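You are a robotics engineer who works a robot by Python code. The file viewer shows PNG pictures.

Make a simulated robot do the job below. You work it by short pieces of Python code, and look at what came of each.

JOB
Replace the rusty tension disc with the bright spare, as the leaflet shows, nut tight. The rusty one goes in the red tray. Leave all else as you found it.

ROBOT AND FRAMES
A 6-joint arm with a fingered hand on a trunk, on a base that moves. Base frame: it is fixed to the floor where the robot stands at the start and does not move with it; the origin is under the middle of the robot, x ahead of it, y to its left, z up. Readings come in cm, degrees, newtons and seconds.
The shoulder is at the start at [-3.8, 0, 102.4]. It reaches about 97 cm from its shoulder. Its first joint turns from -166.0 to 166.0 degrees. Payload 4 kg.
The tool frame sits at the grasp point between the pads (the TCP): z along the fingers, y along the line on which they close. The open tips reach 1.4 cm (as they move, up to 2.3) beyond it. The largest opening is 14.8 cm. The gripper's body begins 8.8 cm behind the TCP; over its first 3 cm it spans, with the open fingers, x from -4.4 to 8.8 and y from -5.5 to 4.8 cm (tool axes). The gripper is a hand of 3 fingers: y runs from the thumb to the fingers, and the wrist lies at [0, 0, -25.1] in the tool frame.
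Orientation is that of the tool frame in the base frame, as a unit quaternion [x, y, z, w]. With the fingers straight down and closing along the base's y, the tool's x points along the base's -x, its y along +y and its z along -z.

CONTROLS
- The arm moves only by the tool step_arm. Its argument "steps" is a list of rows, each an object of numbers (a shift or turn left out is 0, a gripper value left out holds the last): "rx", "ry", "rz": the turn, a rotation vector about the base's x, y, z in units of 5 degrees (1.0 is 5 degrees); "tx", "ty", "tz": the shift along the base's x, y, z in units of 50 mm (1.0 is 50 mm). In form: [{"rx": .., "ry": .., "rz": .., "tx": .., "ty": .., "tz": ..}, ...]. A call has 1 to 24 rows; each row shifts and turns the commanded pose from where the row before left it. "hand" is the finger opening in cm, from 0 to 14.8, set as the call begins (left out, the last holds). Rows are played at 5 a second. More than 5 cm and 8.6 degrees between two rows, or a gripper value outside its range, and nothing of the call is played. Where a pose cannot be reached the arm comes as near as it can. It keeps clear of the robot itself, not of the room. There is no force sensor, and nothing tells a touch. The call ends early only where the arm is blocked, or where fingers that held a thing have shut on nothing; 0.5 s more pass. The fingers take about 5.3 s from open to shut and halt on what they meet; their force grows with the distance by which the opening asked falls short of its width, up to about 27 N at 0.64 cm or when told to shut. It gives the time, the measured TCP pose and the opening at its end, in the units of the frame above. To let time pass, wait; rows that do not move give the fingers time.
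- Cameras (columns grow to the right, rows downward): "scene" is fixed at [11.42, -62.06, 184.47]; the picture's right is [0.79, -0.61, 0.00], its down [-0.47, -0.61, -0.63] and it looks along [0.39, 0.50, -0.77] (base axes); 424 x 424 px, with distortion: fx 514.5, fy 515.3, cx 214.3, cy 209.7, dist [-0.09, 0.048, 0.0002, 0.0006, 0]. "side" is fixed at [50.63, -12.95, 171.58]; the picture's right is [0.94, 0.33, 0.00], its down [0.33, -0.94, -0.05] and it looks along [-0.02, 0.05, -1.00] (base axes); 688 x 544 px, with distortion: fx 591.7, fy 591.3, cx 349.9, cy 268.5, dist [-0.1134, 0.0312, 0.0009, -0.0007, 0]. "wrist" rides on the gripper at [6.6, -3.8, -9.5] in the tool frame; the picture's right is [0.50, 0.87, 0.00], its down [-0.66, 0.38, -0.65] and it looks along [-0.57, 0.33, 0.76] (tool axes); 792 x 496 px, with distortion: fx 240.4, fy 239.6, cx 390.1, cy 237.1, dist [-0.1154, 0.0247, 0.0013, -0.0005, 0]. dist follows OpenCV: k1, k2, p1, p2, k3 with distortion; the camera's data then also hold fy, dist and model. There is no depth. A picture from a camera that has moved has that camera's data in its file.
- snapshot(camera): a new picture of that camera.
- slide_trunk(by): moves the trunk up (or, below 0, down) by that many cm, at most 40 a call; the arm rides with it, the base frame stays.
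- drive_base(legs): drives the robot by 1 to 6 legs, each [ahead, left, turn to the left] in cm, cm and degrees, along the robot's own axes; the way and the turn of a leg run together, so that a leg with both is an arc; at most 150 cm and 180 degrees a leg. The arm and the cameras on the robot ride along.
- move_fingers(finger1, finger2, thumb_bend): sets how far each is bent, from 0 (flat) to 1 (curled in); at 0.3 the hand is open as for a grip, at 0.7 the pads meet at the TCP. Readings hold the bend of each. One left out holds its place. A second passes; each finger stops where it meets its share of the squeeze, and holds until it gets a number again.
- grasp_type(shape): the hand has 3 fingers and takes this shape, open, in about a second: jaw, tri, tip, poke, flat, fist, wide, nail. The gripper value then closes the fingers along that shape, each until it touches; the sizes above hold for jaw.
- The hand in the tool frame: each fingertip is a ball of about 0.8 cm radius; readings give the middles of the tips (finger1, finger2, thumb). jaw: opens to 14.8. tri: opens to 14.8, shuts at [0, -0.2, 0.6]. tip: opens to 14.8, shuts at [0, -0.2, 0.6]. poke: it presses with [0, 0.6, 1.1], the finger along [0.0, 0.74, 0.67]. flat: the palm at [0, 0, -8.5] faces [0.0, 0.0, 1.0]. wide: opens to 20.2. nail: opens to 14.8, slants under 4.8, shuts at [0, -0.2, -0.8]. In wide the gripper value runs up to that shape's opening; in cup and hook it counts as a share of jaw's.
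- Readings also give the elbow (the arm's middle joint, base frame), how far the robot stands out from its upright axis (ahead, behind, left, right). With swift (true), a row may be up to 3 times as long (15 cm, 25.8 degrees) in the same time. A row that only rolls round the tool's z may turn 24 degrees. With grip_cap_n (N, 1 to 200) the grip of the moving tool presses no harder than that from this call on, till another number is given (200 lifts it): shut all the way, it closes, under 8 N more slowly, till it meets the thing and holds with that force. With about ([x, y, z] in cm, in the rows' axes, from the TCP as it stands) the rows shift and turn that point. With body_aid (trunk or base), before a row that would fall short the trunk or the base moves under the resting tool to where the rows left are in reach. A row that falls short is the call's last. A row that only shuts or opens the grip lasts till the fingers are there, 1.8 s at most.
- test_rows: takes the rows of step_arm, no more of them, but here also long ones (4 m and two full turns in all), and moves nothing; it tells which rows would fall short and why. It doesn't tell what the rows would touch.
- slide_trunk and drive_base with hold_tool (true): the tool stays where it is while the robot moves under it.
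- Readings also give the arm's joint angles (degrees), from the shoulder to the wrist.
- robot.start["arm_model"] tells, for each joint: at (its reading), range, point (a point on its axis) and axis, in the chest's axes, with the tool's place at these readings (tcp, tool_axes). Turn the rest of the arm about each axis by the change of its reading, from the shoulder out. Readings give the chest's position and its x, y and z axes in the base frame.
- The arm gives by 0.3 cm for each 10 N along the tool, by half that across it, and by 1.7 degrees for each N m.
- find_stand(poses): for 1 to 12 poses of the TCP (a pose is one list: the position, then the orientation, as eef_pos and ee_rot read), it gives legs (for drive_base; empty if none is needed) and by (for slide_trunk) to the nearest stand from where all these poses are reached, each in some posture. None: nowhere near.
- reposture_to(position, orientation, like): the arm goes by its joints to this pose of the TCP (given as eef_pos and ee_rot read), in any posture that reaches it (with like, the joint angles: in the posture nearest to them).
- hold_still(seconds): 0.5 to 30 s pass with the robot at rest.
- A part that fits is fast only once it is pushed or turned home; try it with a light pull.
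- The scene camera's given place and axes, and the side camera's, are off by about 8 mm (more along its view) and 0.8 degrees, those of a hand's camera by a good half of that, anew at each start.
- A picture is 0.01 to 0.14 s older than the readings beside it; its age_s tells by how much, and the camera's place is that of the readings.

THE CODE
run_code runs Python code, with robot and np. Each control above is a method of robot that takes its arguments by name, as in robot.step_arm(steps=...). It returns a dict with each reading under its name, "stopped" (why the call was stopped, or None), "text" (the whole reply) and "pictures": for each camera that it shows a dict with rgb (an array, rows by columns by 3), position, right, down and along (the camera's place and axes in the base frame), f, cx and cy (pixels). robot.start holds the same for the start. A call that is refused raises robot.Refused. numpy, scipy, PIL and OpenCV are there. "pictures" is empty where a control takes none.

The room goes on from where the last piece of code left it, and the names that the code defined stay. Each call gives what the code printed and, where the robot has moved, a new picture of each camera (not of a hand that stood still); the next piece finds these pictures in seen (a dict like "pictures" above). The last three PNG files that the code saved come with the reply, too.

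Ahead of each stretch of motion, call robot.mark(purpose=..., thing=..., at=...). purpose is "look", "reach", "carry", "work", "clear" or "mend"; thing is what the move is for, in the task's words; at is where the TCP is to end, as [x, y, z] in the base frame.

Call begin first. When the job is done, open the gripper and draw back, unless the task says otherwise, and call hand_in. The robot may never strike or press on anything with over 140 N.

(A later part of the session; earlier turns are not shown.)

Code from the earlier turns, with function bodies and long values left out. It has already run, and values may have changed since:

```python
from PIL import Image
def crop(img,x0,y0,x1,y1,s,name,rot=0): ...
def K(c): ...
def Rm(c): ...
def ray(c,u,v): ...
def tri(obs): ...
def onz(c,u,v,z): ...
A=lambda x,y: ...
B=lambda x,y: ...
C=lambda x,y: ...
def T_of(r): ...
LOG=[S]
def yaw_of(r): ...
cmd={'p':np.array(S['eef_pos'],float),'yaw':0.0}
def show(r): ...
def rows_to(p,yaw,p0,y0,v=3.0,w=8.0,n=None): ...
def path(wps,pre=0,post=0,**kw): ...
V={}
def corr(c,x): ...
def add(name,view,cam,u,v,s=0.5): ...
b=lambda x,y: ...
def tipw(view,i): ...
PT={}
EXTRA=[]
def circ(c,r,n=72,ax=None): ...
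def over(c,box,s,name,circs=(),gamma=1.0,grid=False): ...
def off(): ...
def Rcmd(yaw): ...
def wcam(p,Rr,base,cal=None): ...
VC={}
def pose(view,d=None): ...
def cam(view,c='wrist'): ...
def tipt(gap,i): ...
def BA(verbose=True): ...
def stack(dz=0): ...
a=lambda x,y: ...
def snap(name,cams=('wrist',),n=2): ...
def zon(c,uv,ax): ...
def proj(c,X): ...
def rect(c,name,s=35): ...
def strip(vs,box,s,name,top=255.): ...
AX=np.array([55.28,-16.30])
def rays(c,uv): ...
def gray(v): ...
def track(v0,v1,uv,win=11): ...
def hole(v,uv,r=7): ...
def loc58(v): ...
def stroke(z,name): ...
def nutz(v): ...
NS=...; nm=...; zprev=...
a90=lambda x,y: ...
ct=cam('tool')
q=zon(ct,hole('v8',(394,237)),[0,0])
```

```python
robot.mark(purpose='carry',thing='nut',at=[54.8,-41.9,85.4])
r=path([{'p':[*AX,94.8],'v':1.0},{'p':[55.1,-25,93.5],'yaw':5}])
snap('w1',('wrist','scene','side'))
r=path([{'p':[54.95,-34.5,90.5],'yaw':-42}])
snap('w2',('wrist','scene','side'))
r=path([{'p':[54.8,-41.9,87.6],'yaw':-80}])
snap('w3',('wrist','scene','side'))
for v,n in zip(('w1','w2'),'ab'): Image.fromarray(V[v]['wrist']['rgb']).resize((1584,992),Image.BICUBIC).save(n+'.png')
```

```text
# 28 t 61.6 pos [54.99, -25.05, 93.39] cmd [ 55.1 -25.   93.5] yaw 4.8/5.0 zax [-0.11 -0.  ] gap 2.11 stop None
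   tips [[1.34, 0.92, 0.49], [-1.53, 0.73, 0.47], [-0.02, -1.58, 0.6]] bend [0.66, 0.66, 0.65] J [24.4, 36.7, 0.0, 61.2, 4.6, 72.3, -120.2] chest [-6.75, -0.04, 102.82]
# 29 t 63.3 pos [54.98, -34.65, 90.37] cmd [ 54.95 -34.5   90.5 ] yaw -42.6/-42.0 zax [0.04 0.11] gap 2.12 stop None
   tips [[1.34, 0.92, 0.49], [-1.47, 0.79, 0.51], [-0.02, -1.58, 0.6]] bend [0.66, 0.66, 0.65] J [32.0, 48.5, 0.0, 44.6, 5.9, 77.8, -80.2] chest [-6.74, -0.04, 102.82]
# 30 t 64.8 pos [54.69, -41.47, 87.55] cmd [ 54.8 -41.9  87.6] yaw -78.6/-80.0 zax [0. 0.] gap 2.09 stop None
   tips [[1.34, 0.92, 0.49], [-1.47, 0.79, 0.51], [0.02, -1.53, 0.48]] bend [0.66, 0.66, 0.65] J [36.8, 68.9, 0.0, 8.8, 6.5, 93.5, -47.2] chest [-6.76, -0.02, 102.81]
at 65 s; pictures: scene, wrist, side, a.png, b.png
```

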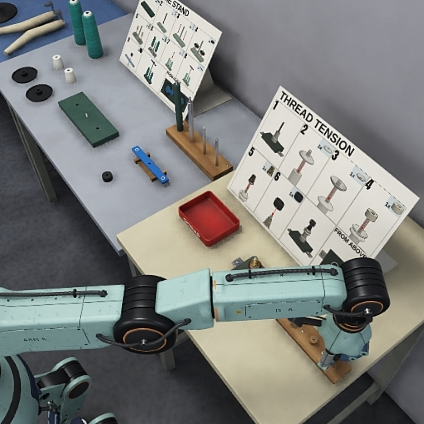

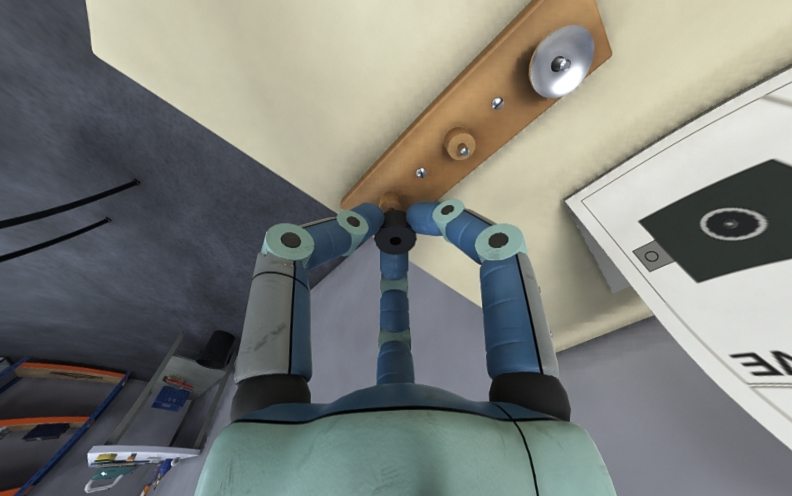

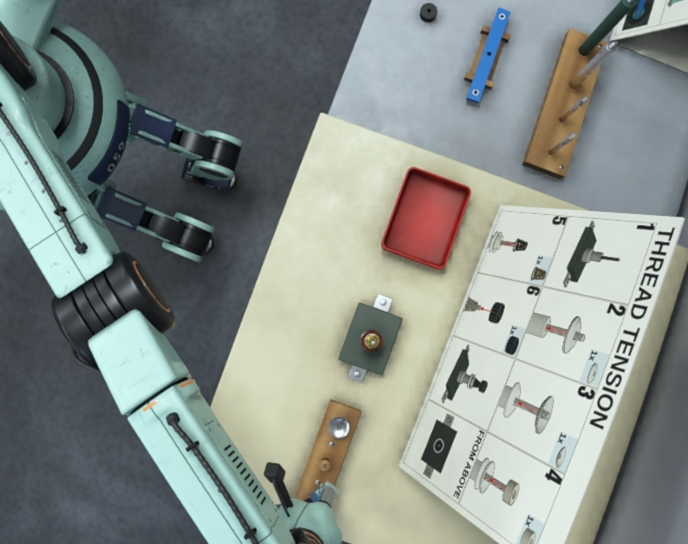

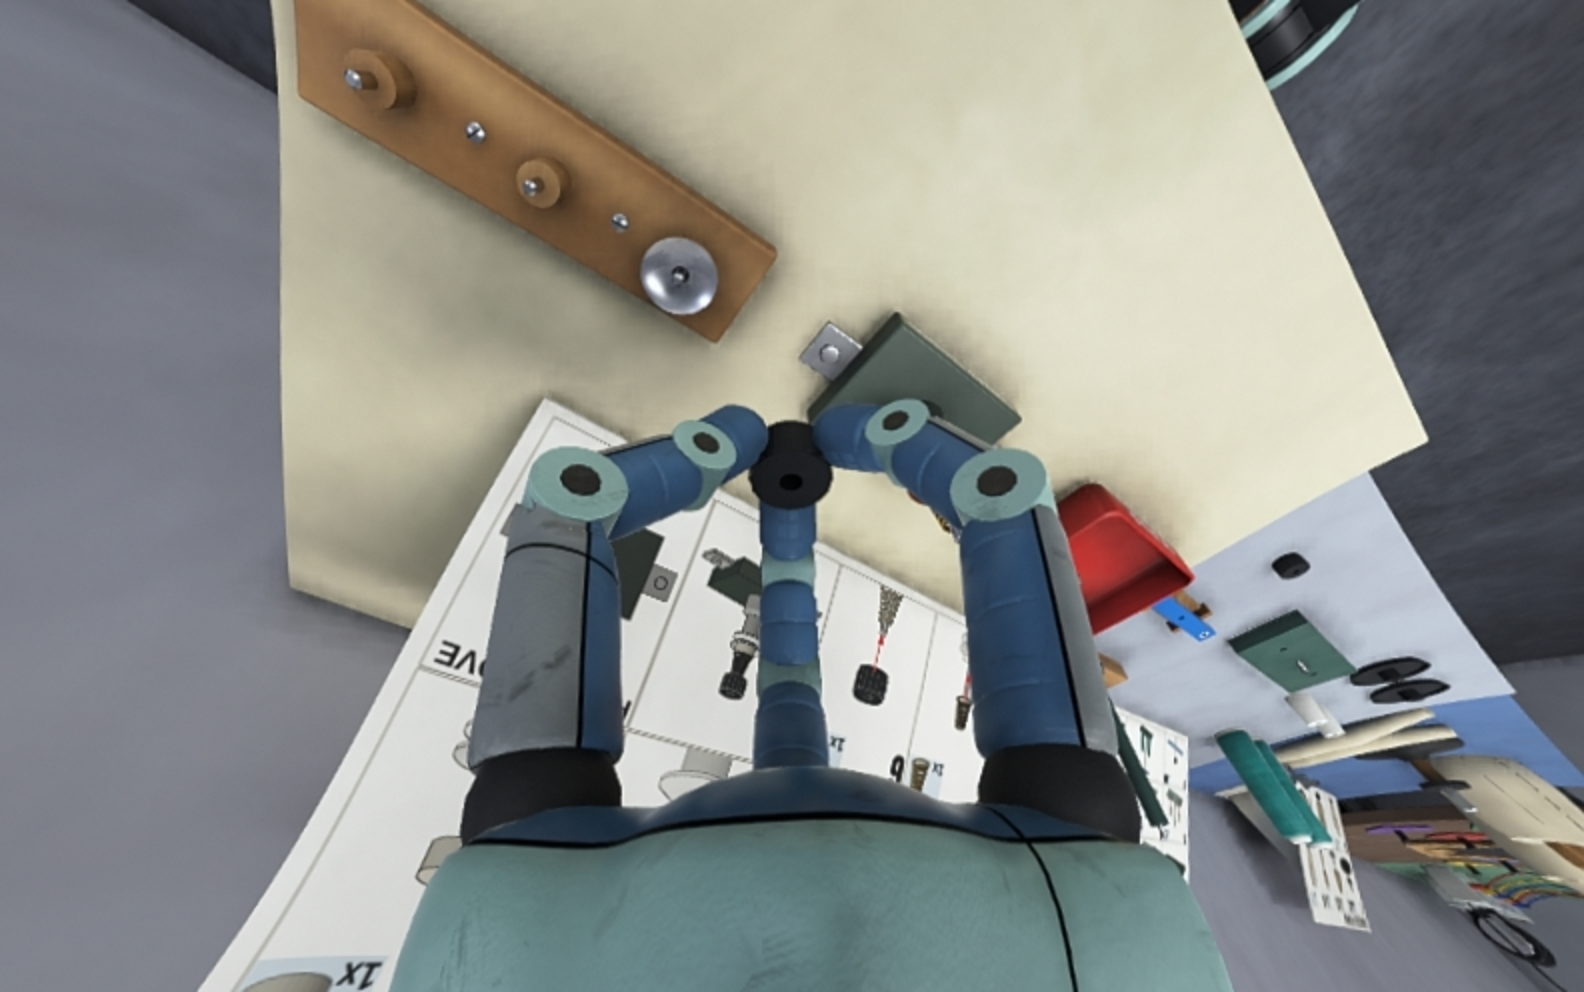

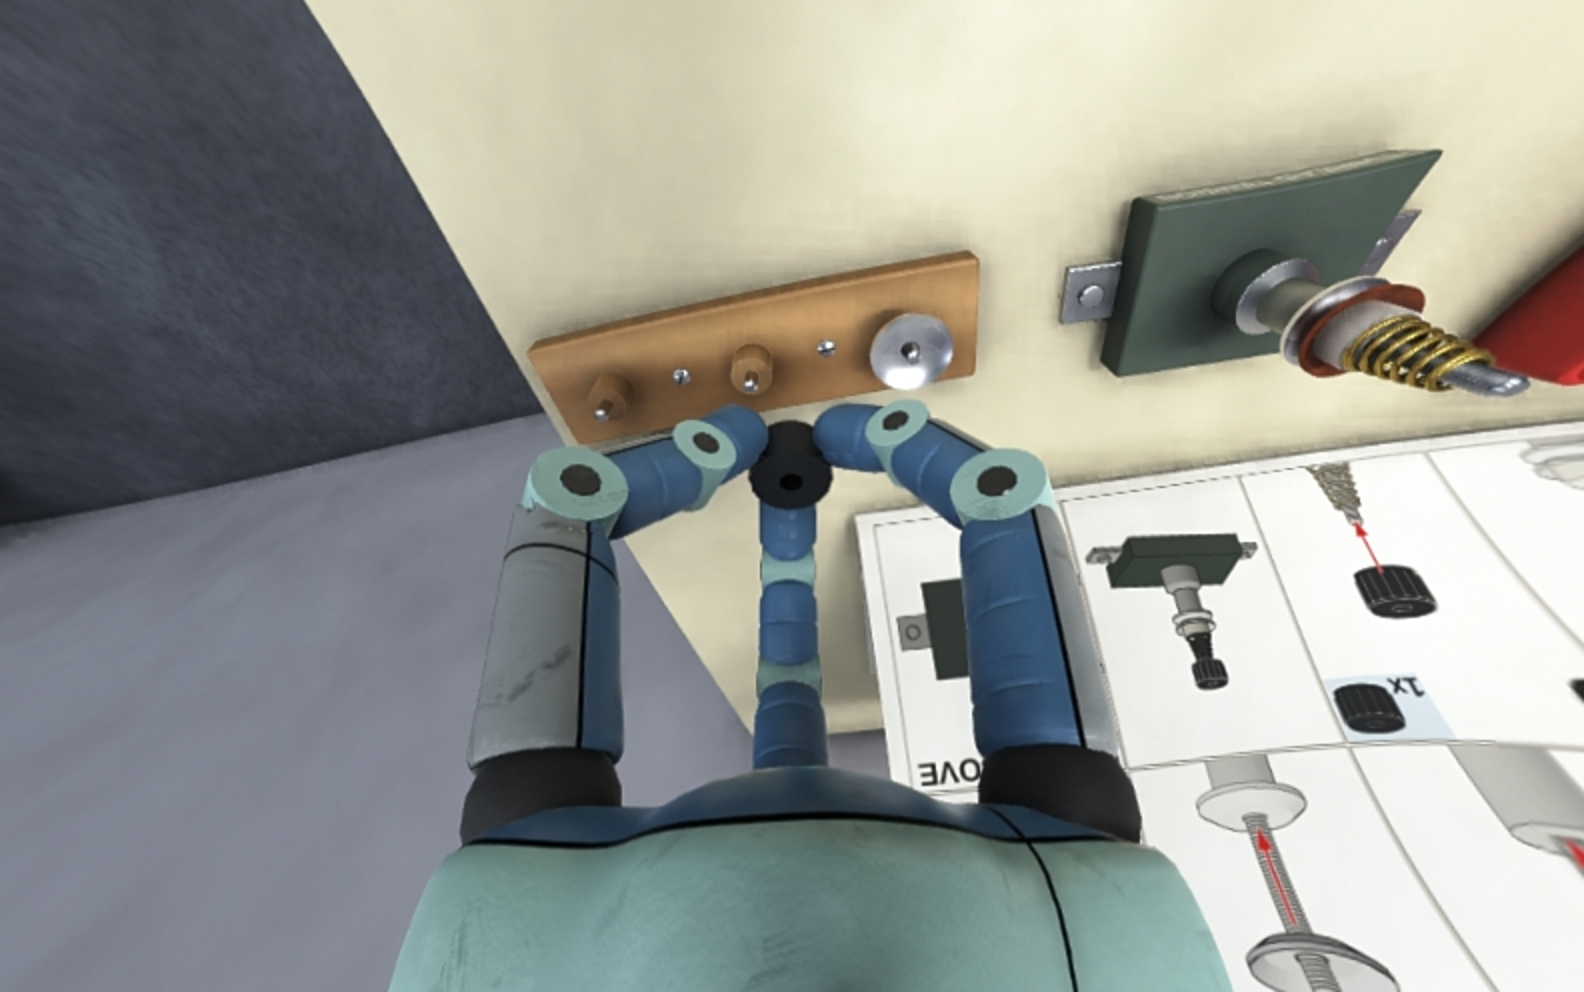

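```python
print(LOG[-1]['text'])
print(robot.test_rows(steps=[{'tx':.1/5,'ty':-.45/5,'tz':-1.2/5},{'tz':-1.2/5}])['text'])
print(robot.test_rows(steps=[{'tx':0.0}])['text'])
print(robot.find_stand(poses=[[54.8,-41.9,86.2,*Rcmd(-80).as_quat().tolist()],[54.8,-41.9,88.2,*Rcmd(-80).as_quat().tolist()],[55.3,-16.3,92,*Rcmd(-80).as_quat().tolist()]])['text'])
crop(V['w1']['wrist']['rgb'],140,0,450,200,5,'a.png')
crop(V['w2']['wrist']['rgb'],255,90,600,230,5,'b.png')
crop(V['w3']['wrist']['rgb'],330,0,630,260,5,'c.png')
```

```text
clock: 64.8
eef_pos: [54.69, -41.47, 87.55]
ee_rot: [0.633, 0.774, 0.0, 0.0]
finger_gap: 2.09
shape: jaw
bend: [0.66, 0.66, 0.65]
fingertips: [[1.34, 0.92, 0.49], [-1.47, 0.79, 0.51], [0.02, -1.53, 0.48]]
joint angles: [36.8, 68.9, 0.0, 8.8, 6.5, 93.5, -47.2]
elbow: [26.6, -21.59, 106.97]
out of reach, approached as far as the arm can: row 5 (row 5: the arm is stretched; short by 0.4 cm and 2.0 degrees)
joints allow a turn about the tool's z of: [220.0, -120.0]
trunk travel left (down, up): [-17.4, 14.3]
robot x, y, heading: [0.16, -0.16, -0.0]
stands out: [60.1, 31.3, 35.6, 46.9]
chest position: [-6.76, -0.02, 102.81]
chest axes: [[0.9822, 0.0, -0.1879], [0.0, 1.0, -0.0002], [0.1879, 0.0002, 0.9822]]
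every row is in reach
fingertips at the last pose, as now bent (base frame): [[55.4, -40.4, 84.7], [55.9, -43.1, 84.7], [53.4, -42.2, 84.7]]
every row is in reach
fingertips at the last pose, as now bent (base frame): [[55.3, -39.9, 87.1], [55.8, -42.7, 87.1], [53.3, -41.8, 87.1]]
legs: [[15.0, -7.5, 0.0]]
by: 0.0
at 65 s; pictures: scene, wrist, side, a.png, b.png, c.png
```

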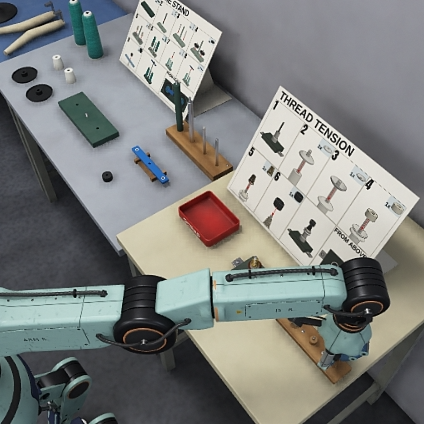

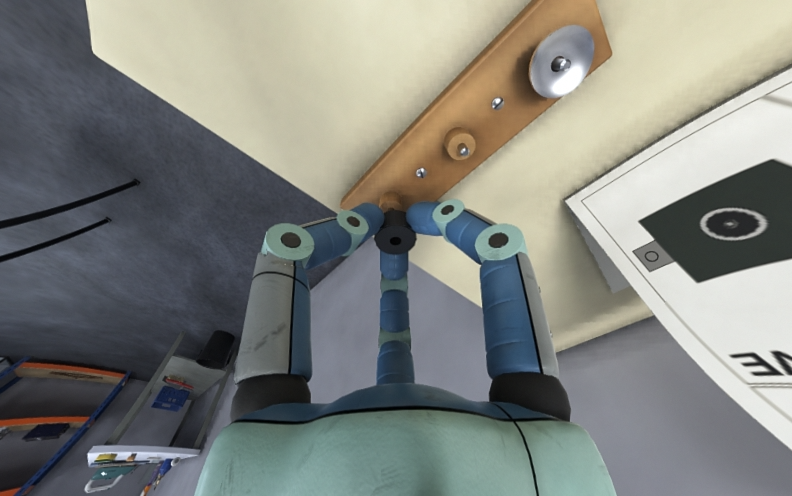

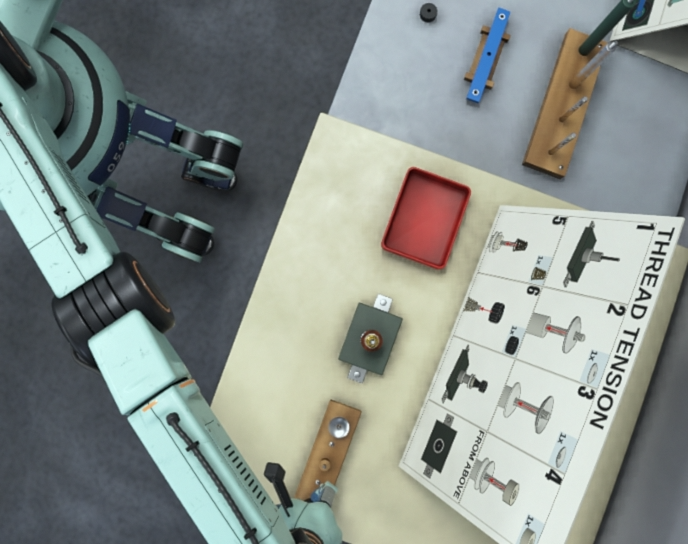

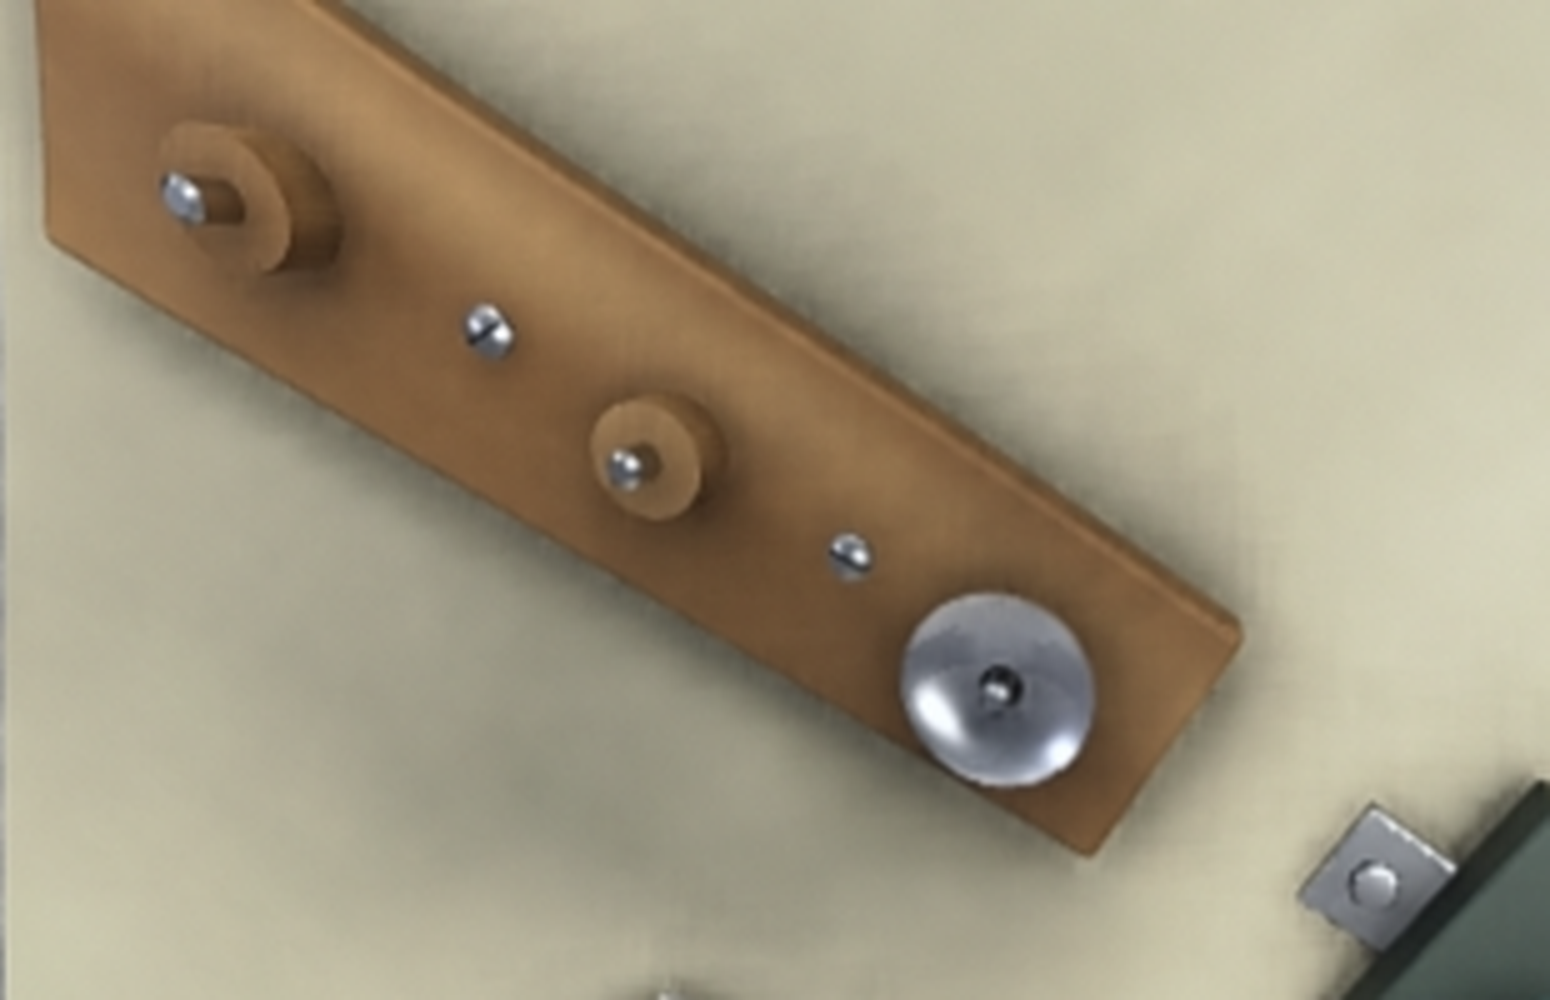

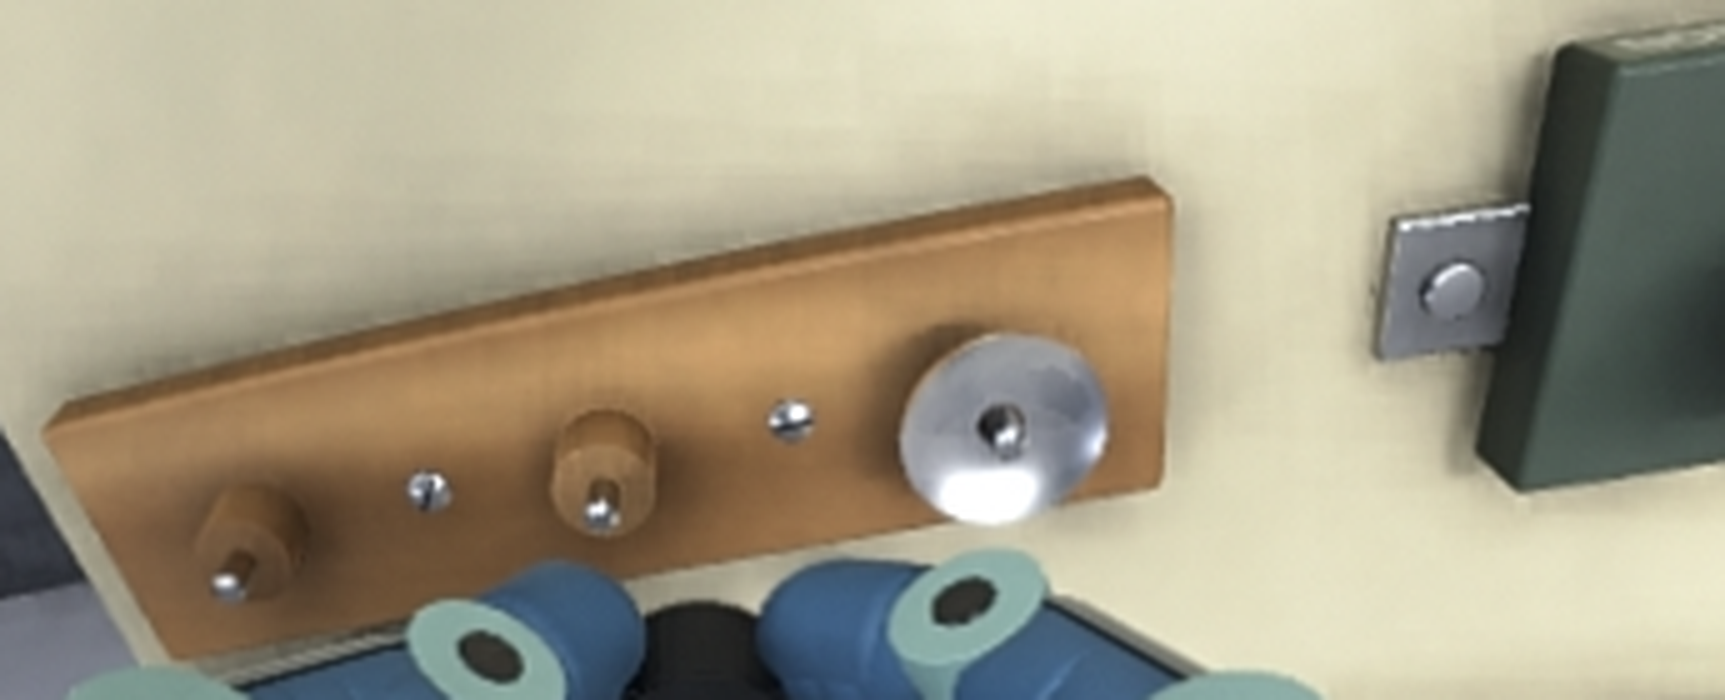

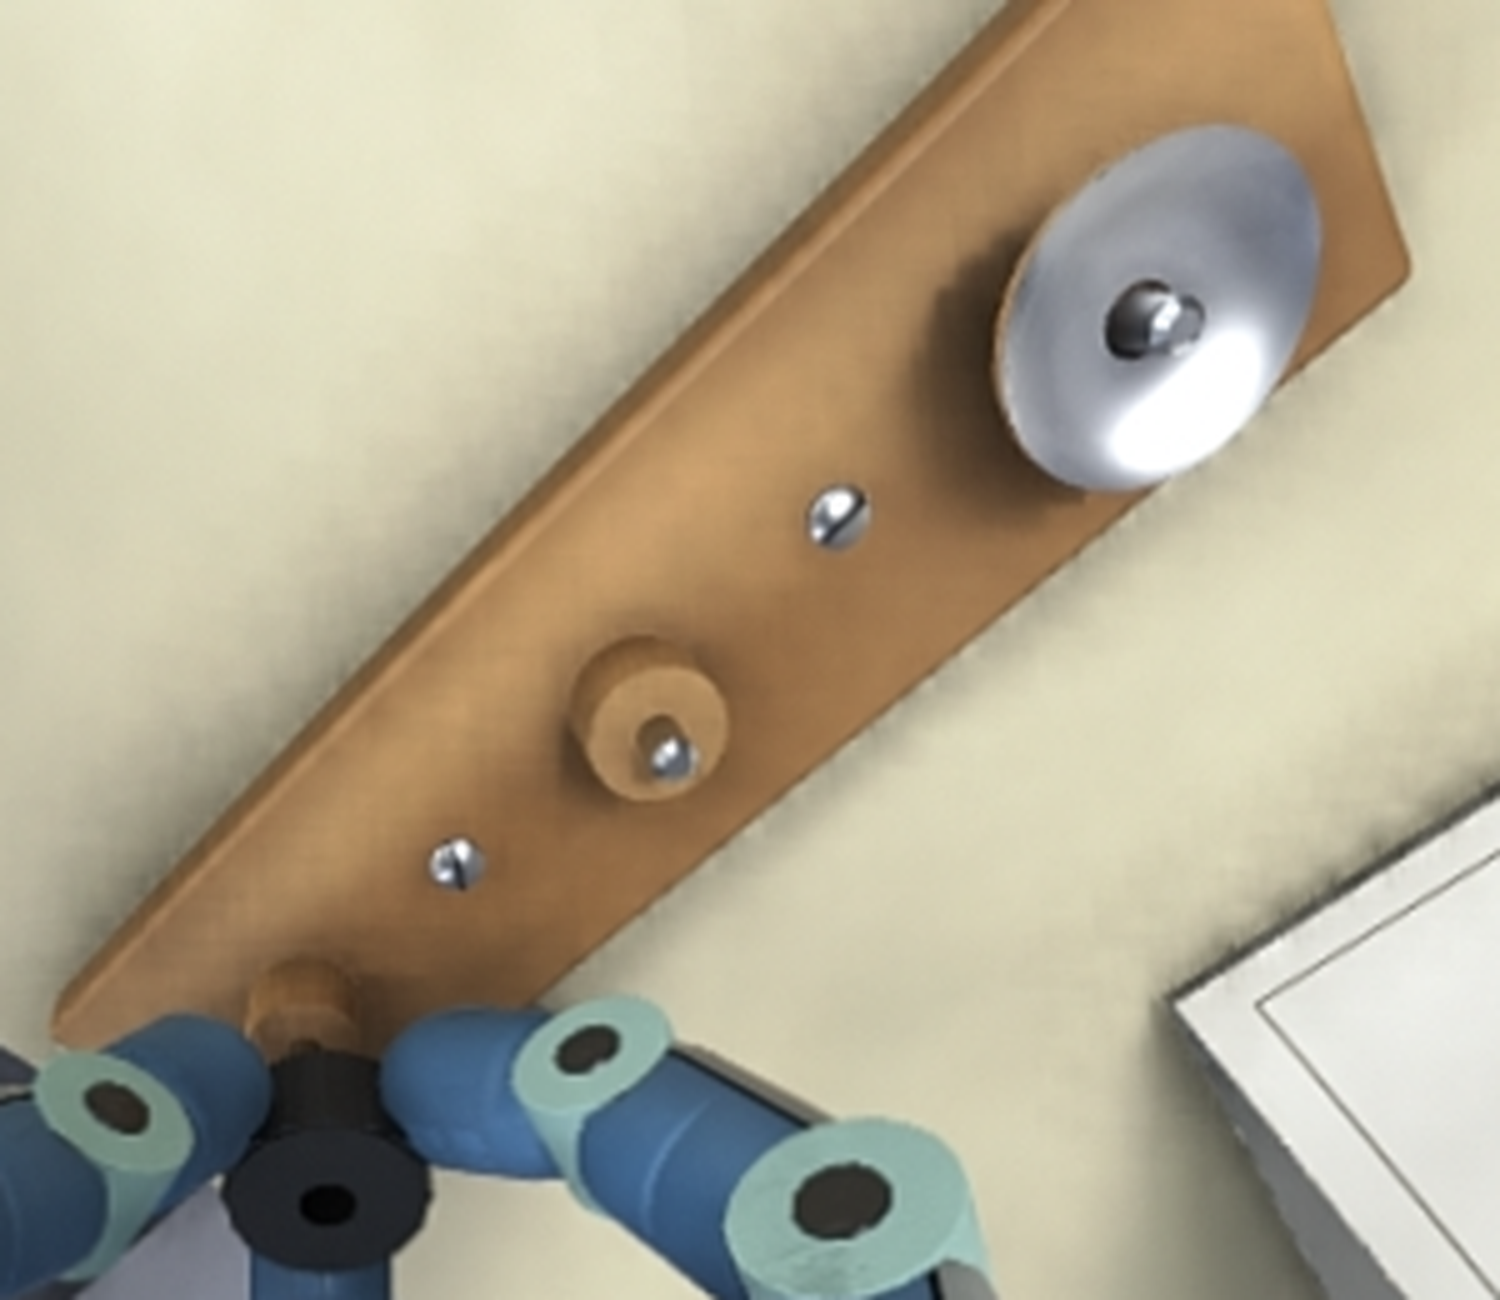

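```python
cmd['p']=np.array([54.8,-41.5,87.75]);cmd['yaw']=-78.2;V['w3']['cmd']=(cmd['p'].copy(),cmd['yaw'])
def Z(x0,y0,s): return lambda x,y:(x0+x/s-.5,y0+y/s-.5)
z1,z2,z3,zz=Z(140,0,5),Z(255,90,5),Z(330,0,5),Z(0,0,2)
for k,uv,s in [('peg3',z1(182,197),.4),('peg2',z1(624,468),.4),('bs2',z1(489,332),.3),('bs1',z1(850,557),.3),('scr2',z1(1374,885),.3),('b_nl',z1(1243,640),.8),('b_fl',z1(1092,860),.8),('b_fr',z1(46,238),.8),('c_nr',zz(899,320),1),('c_nl',zz(1022,421),1),('lin',zz(553,417),.7)]: add(k,'w1','wrist',*uv,s)
for k,uv,s in [('peg3',z2(228,584),.4),('peg2',z2(601,514),.4),('bs2',z2(429,490),.3),('bs1',z2(791,420),.3),('scr2',z2(1454,290),.4),('b_nl',z2(1173,200),.8),('b_fl',z2(1163,487),.8),('b_nr',z2(42,435),.8),('c_nr',z2(1616,66),.8),('c_fr',z2(1524,493),.8),('c_nl',zz(1443,151),1),('lin',zz(872,527),.7)]: add(k,'w2','wrist',*uv,s)
for k,uv,s in [('peg2',z3(673,758),.4),('bs2',z3(457,863),.3),('bs1',z3(839,517),.3),('b_fl',z3(1413,272),.8),('b_nr',z3(50,1035),1),('lin',z3(1256,1004),.4)]: add(k,'w3','wrist',*uv,s)
import inspect
EXTRA.append(lambda p:[(p[k][2]-p['b_nl'][2])/.03 for k in('b_nr','b_fr','b_fl')])
VC0=dict(VC)
BA(True)
print(pose('w3')[0])
```

```text
Traceback (most recent call last):
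  File "code26", line 11, in <module>
    BA(True)
    ~~^^^^^^
  File "code10", line 59, in BA
    s=least_squares(f,x0,loss='soft_l1',f_scale=2,max_nfev=30)
  File "code10", line 57, in f
    for g in EXTRA: res.append(np.atleast_1d(g(pt)))
                                             ~^^^^
  File "code26", line 9, in <lambda>
    EXTRA.append(lambda p:[(p[k][2]-p['b_nl'][2])/.03 for k in('b_nr','b_fr','b_fl')])
                            ~^^^
KeyError: 'b_fr'
at 65 s; pictures: none, as the robot has not moved
```

```python
EXTRA[-1]=lambda p:[(p[k][2]-p['b_nl'][2])/.03 for k in('b_nr','b_fl')]
BA(True)
print(pose('w3')[0])
def pegc(k,zb=84.05):
    q=PT[k];return [circ([*q[:2],zb],.8),circ([*q[:2],83.0],.8),circ([*q[:2],q[2]],.22,24),circ([*q[:2],zb],.22,24)]
over(cam('w1'),(160,10,300,120),9,'a.png',pegc('peg3')+pegc('peg2'))
over(cam('w3'),(365,115,490,230),9,'b.png',pegc('peg3')+pegc('peg2'))
over(cam('w2'),(595,110,780,210),8,'c.png',stack()[2:5]+[circ([*PT['nut'][:2],90.73],.55),circ([*PT['nut'][:2],91.3],.28)])
```

```text
v0 scene {'nut': (-0.2, 0.1), 'scr1': (0.5, -0.2), 'scr2': (0.3, -0.1), 'c_nl': (-0.5, 0.1), 'c_nr': (0.0, 0.1), 'c_fr': (-0.1, 0.4), 'peg2': (0.1, -0.2), 'peg3': (0.1, -0.1), 'bs1': (-0.1, 0.0), 'bs2': (-0.2, 0.2), 'b_nl': (-0.3, 0.0), 'b_fl': (-0.4, -0.0), 'tcorner': (-1.9, 0.9), 'v0t0': (0.3, -0.3), 'v0t1': (-0.1, 0.6), 'v0t2': (-0.5, -0.1)}
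v0 side {'nut': (0.0, 0.1), 'scr1': (0.2, -0.1), 'scr2': (0.2, 0.3), 'c_nl': (-0.3, -0.0), 'c_nr': (-0.1, 0.1), 'c_fr': (-0.1, -0.4), 'c_fl': (-0.5, -0.3), 'peg2': (0.0, 0.3), 'peg3': (-0.0, 0.1), 'bs1': (0.1, -0.1), 'bs2': (-0.0, -0.3), 'b_nl': (-0.1, -0.2), 'b_fl': (-0.3, -0.4), 'tcorner': (-0.8, 0.7), 'v0t1': (-0.5, 0.5), 'v0t2': (0.8, -1.1)}
v0 wrist {'nut': (-0.1, -0.3), 'scr1': (0.3, -0.3), 'scr2': (0.4, 0.2), 'c_nl': (0.1, -0.7), 'c_nr': (-0.5, -0.3), 'c_fl': (0.4, 0.3), 'b_nl': (-1.5, 0.7), 'b_fl': (0.3, 0.7), 'tcorner': (-0.5, 0.0)}
v1 wrist {'nut': (-0.2, 0.1), 'scr1': (0.2, 1.1), 'scr2': (0.2, 0.0), 'c_fr': (0.2, -0.2), 'c_nr': (0.7, -0.2), 'c_fl': (-0.6, 0.1), 'bs1': (-0.0, -0.4), 'b_fl': (-0.3, 0.1), 'b_nl': (-0.7, 0.5), 'tcorner': (-3.9, 0.4), 'v1t0': (-2.0, 1.6), 'v1t2': (2.2, 1.1), 'v1t1': (0.8, -0.2)}
v1 scene {'v1t1': (0.7, 0.2)}
v2 wrist {'nut': (-0.1, 0.1), 'scr2': (0.1, -0.2), 'c_fr': (-0.5, -0.1), 'c_nr': (0.5, -0.5), 'c_fl': (-0.1, 0.2), 'b_nl': (-0.3, -0.2), 'v2t0': (-1.1, 0.4), 'v2t1': (0.6, -1.3), 'v2t2': (2.5, 0.8)}
v3 wrist {'nut': (0.1, -0.2), 'scr2': (-0.0, -0.1), 'c_fr': (-0.3, -0.1), 'c_nr': (0.3, -0.5), 'c_fl': (0.2, 0.0)}
v4 wrist {'scr1': (0.1, 0.2), 'c_fl': (-0.0, 0.1), 'c_fr': (-0.3, 0.1), 'c_nl': (-0.6, -0.9)}
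v5 wrist {'scr2': (-0.1, -0.3), 'scr1': (0.1, 0.3), 'c_nr': (-0.1, -0.3), 'c_nl': (-0.4, 0.5), 'c_fl': (-0.6, 0.4)}
v6 wrist {'scr2': (-0.0, 0.0), 'c_fr': (0.3, 0.5), 'c_nr': (-0.6, 0.9)}
w1 wrist {'peg3': (0.2, -0.2), 'peg2': (0.1, 0.1), 'bs2': (-0.2, -0.1), 'bs1': (-0.0, -0.0), 'scr2': (0.3, 0.1), 'b_nl': (-0.2, 0.3), 'b_fl': (-0.2, -0.1), 'c_nr': (1.8, 1.7), 'c_nl': (-0.1, -0.7), 'lin': (0.3, -0.5)}
w2 wrist {'peg3': (-0.0, 0.2), 'peg2': (-0.1, 0.0), 'bs2': (0.0, -0.1), 'bs1': (0.1, 0.1), 'scr2': (-0.2, -0.0), 'b_nl': (-0.1, -0.5), 'b_fl': (-0.3, -0.2), 'b_nr': (-0.1, -0.3), 'c_nr': (0.4, 0.3), 'c_fr': (-0.9, -0.3), 'c_nl': (-0.0, 0.2), 'lin': (0.7, -0.5)}
w3 wrist {'peg2': (-0.1, -0.1), 'bs2': (0.2, 0.0), 'bs1': (-0.1, -0.2), 'b_fl': (-0.3, 0.0), 'b_nr': (0.3, 0.2), 'lin': (-0.0, 0.3)}
cost 74.46717155325308 bias [ 0.01 -0.08 -0.2 ]
scene [-0.52  0.07  2.14  0.06  0.76  0.14] +- [0.57 0.51 0.3  0.26 0.28 0.15]
side [ 0.34 -0.53  0.54 -0.23  0.01 -0.01] +- [0.35 0.38 0.23 0.26 0.24 0.14]
wrist [-0.19 -0.42 -1.39 -0.01 -0.18 -0.17] +- [0.04 0.07 0.09 0.16 0.12 0.11]
v0 [-0.09  0.02 -0.02  0.12  0.07  0.01]
v1 [ 0.05  0.05  0.05  0.28 -0.11  0.14]
v2 [-0.   -0.03 -0.01  0.14 -0.08  0.15]
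v3 [ 0.01 -0.09 -0.08  0.14 -0.07  0.15]
v4 [-0.07 -0.04 -0.02 -0.02  0.1   0.1 ]
v5 [ 0.08 -0.08  0.04 -0.01 -0.23 -0.02]
v6 [0.06 0.14 0.01 0.2  0.06 0.04]
w1 [-0.14  0.05  0.03  0.06  0.18 -0.17]
w2 [ 0.03 -0.04 -0.    0.01 -0.02 -0.35]
w3 [-0.07  0.06 -0.02 -0.02 -0.01 -0.18]
b_fl [ 57.57 -26.99  83.1 ] +- [0.04 0.04 0.12]
b_nl [ 52.72 -26.91  83.09] +- [0.04 0.04 0.12]
b_nr [ 52.51 -44.88  83.09] +- [0.07 0.09 0.13]
bs1 [ 55.04 -32.92  83.27] +- [0.04 0.03 0.12]
bs2 [ 54.96 -38.92  83.26] +- [0.05 0.05 0.13]
c_fl [ 58.77 -11.98  83.44] +- [0.04 0.05 0.12]
c_fr [ 58.66 -20.8   83.45] +- [0.04 0.04 0.12]
c_nl [ 51.94 -11.85  83.44] +- [0.05 0.05 0.11]
c_nr [ 51.82 -20.71  83.42] +- [0.04 0.04 0.11]
lin [ 65.66 -32.08  83.32] +- [0.26 0.06 0.26]
nut [ 55.32 -16.33  92.15] +- [0.03 0.04 0.11]
peg2 [ 55.03 -35.94  85.09] +- [0.05 0.04 0.14]
peg3 [ 54.93 -41.98  85.09] +- [0.06 0.07 0.14]
scr1 [ 55.38 -10.61  82.48] +- [0.04 0.04 0.12]
scr2 [ 55.21 -22.07  82.48] +- [0.03 0.03 0.11]
tcorner [36.77 13.73 81.53] +- [0.16 0.21 0.39]
[ 54.73 -41.44  87.73]
at 65 s; pictures: a.png, b.png, c.png
```

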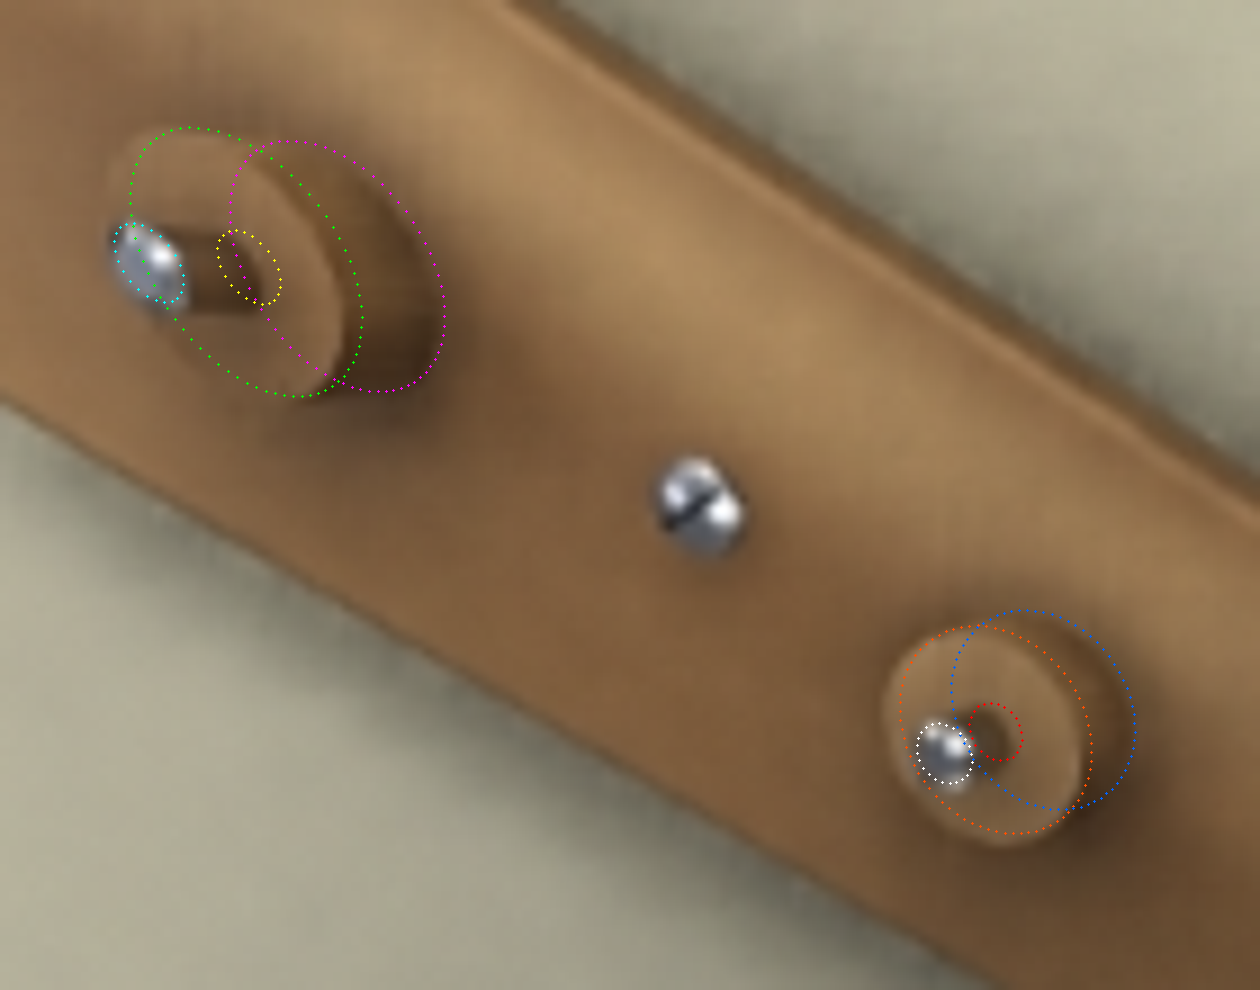

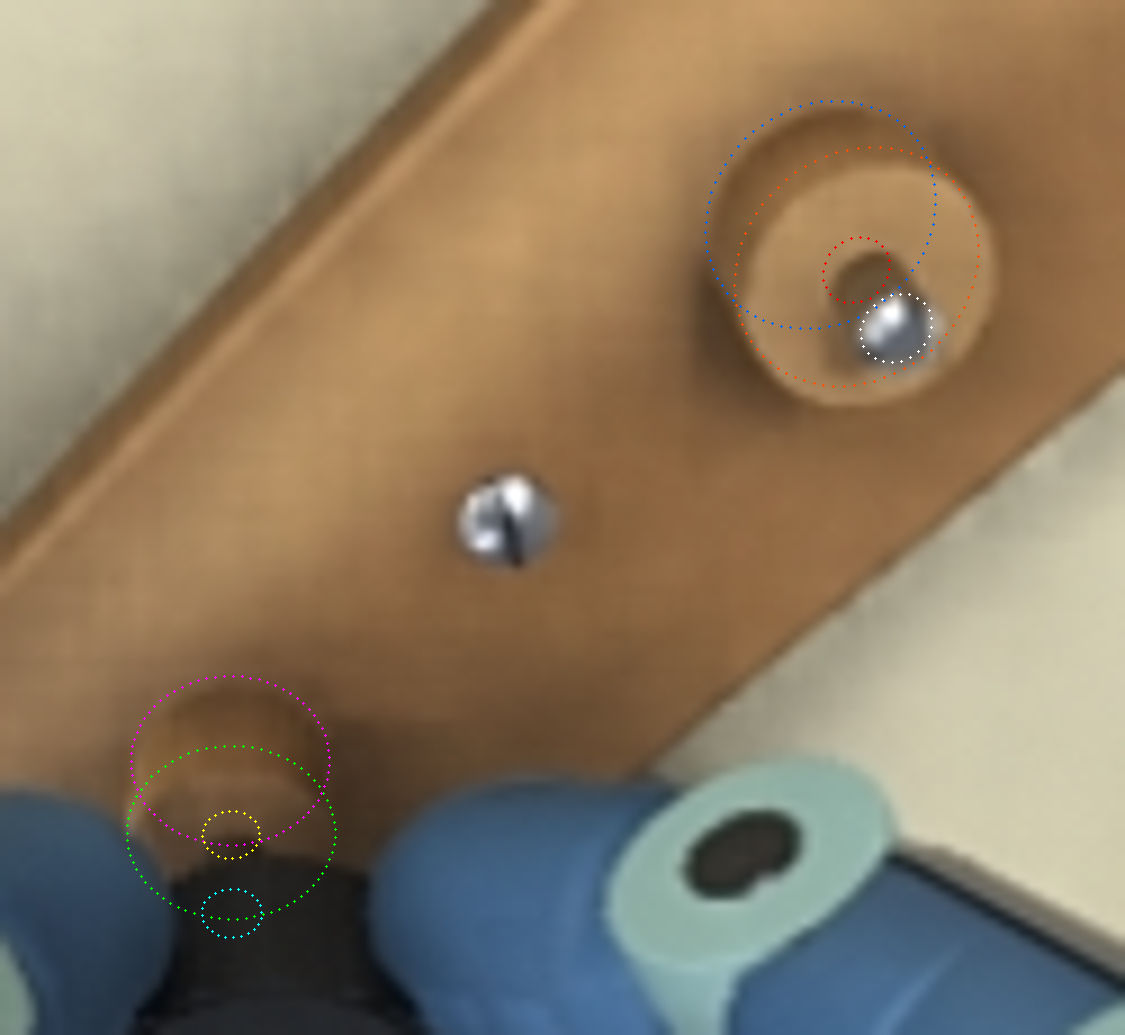

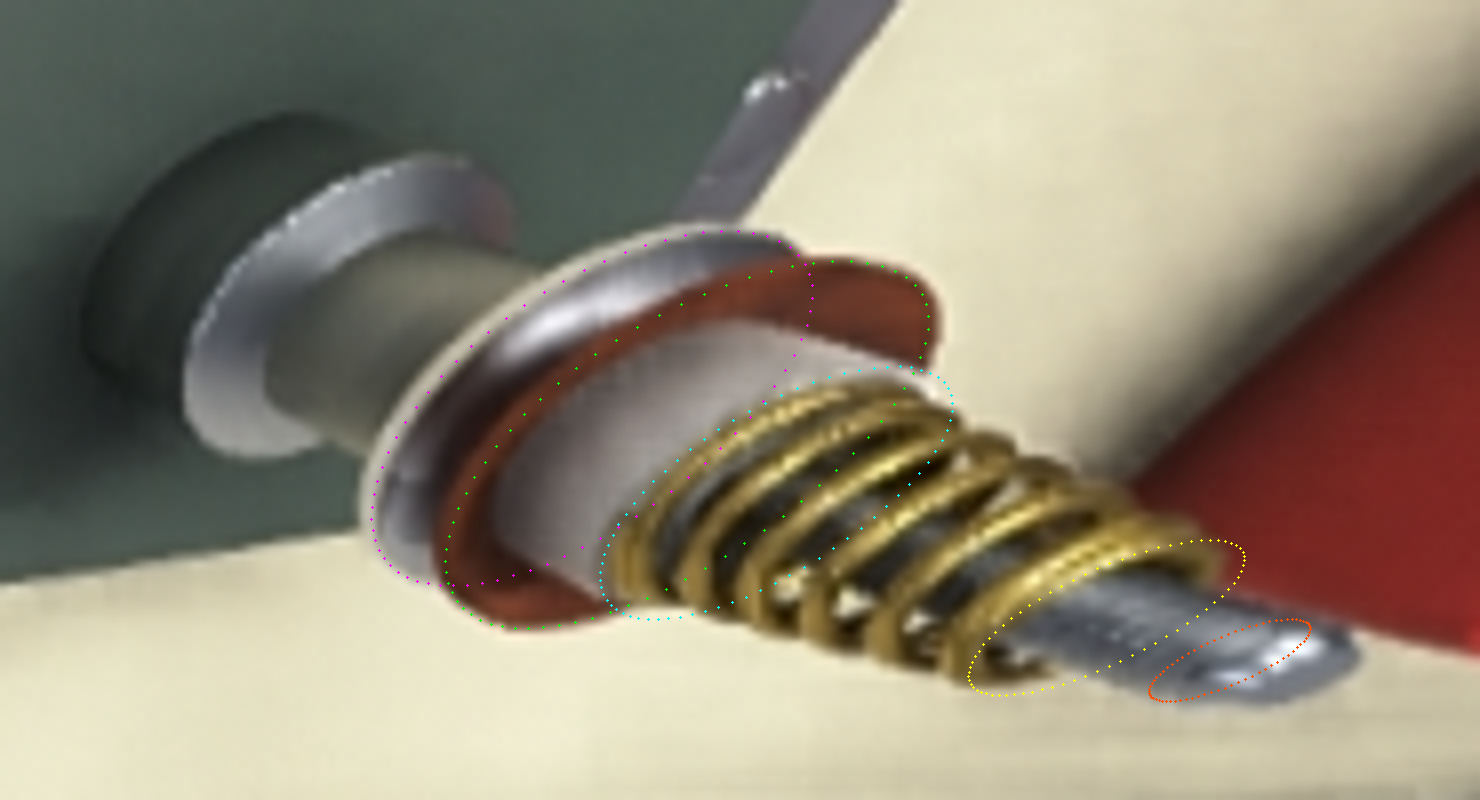

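```python
for dx,dy in [(.2,-.54),(.3,-.62),(.4,-.7)]:
    print(robot.test_rows(steps=[{'tx':dx/5,'ty':dy/5,'tz':-1.28/5},{'tz':-1.1/5}])['text'])
print(robot.test_rows(steps=[{'tx':1.5/5,'ty':-1.5/5}])['text'])
```

```text
every row is in reach
fingertips at the last pose, as now bent (base frame): [[55.5, -40.4, 84.7], [56.0, -43.2, 84.7], [53.5, -42.3, 84.7]]
would fall short: row 1 (row 1: the arm is stretched; short by 0.8 cm and 0.0 degrees; the last pose is in reach with the trunk moved by 5.0 cm; with body_aid the robot looks for a place from which the rows are in reach)
fingertips at the last pose, as now bent (base frame): [[55.6, -40.5, 84.7], [56.1, -43.3, 84.7], [53.6, -42.4, 84.7]]
would fall short: row 1 (row 1: the arm is stretched; short by 0.9 cm and 0.0 degrees; the last pose is in reach with the trunk moved by 5.0 cm; with body_aid the robot looks for a place from which the rows are in reach)
fingertips at the last pose, as now bent (base frame): [[55.7, -40.6, 84.7], [56.2, -43.4, 84.7], [53.7, -42.5, 84.7]]
would fall short: row 1 (row 1: the arm is stretched; short by 2.1 cm and 0.0 degrees; no clear posture reaches the last pose from here; it does with the base 10.0 cm ahead and 0.0 to the left; it does with the tool turned by [6.0, -29.0, 0.0] degrees about the base axes; with body_aid the robot looks for a place from which the rows are in reach)
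fingertips at the last pose, as now bent (base frame): [[56.8, -41.4, 87.1], [57.3, -44.2, 87.1], [54.8, -43.3, 87.1]]
at 65 s; pictures: scene, wrist, side
```

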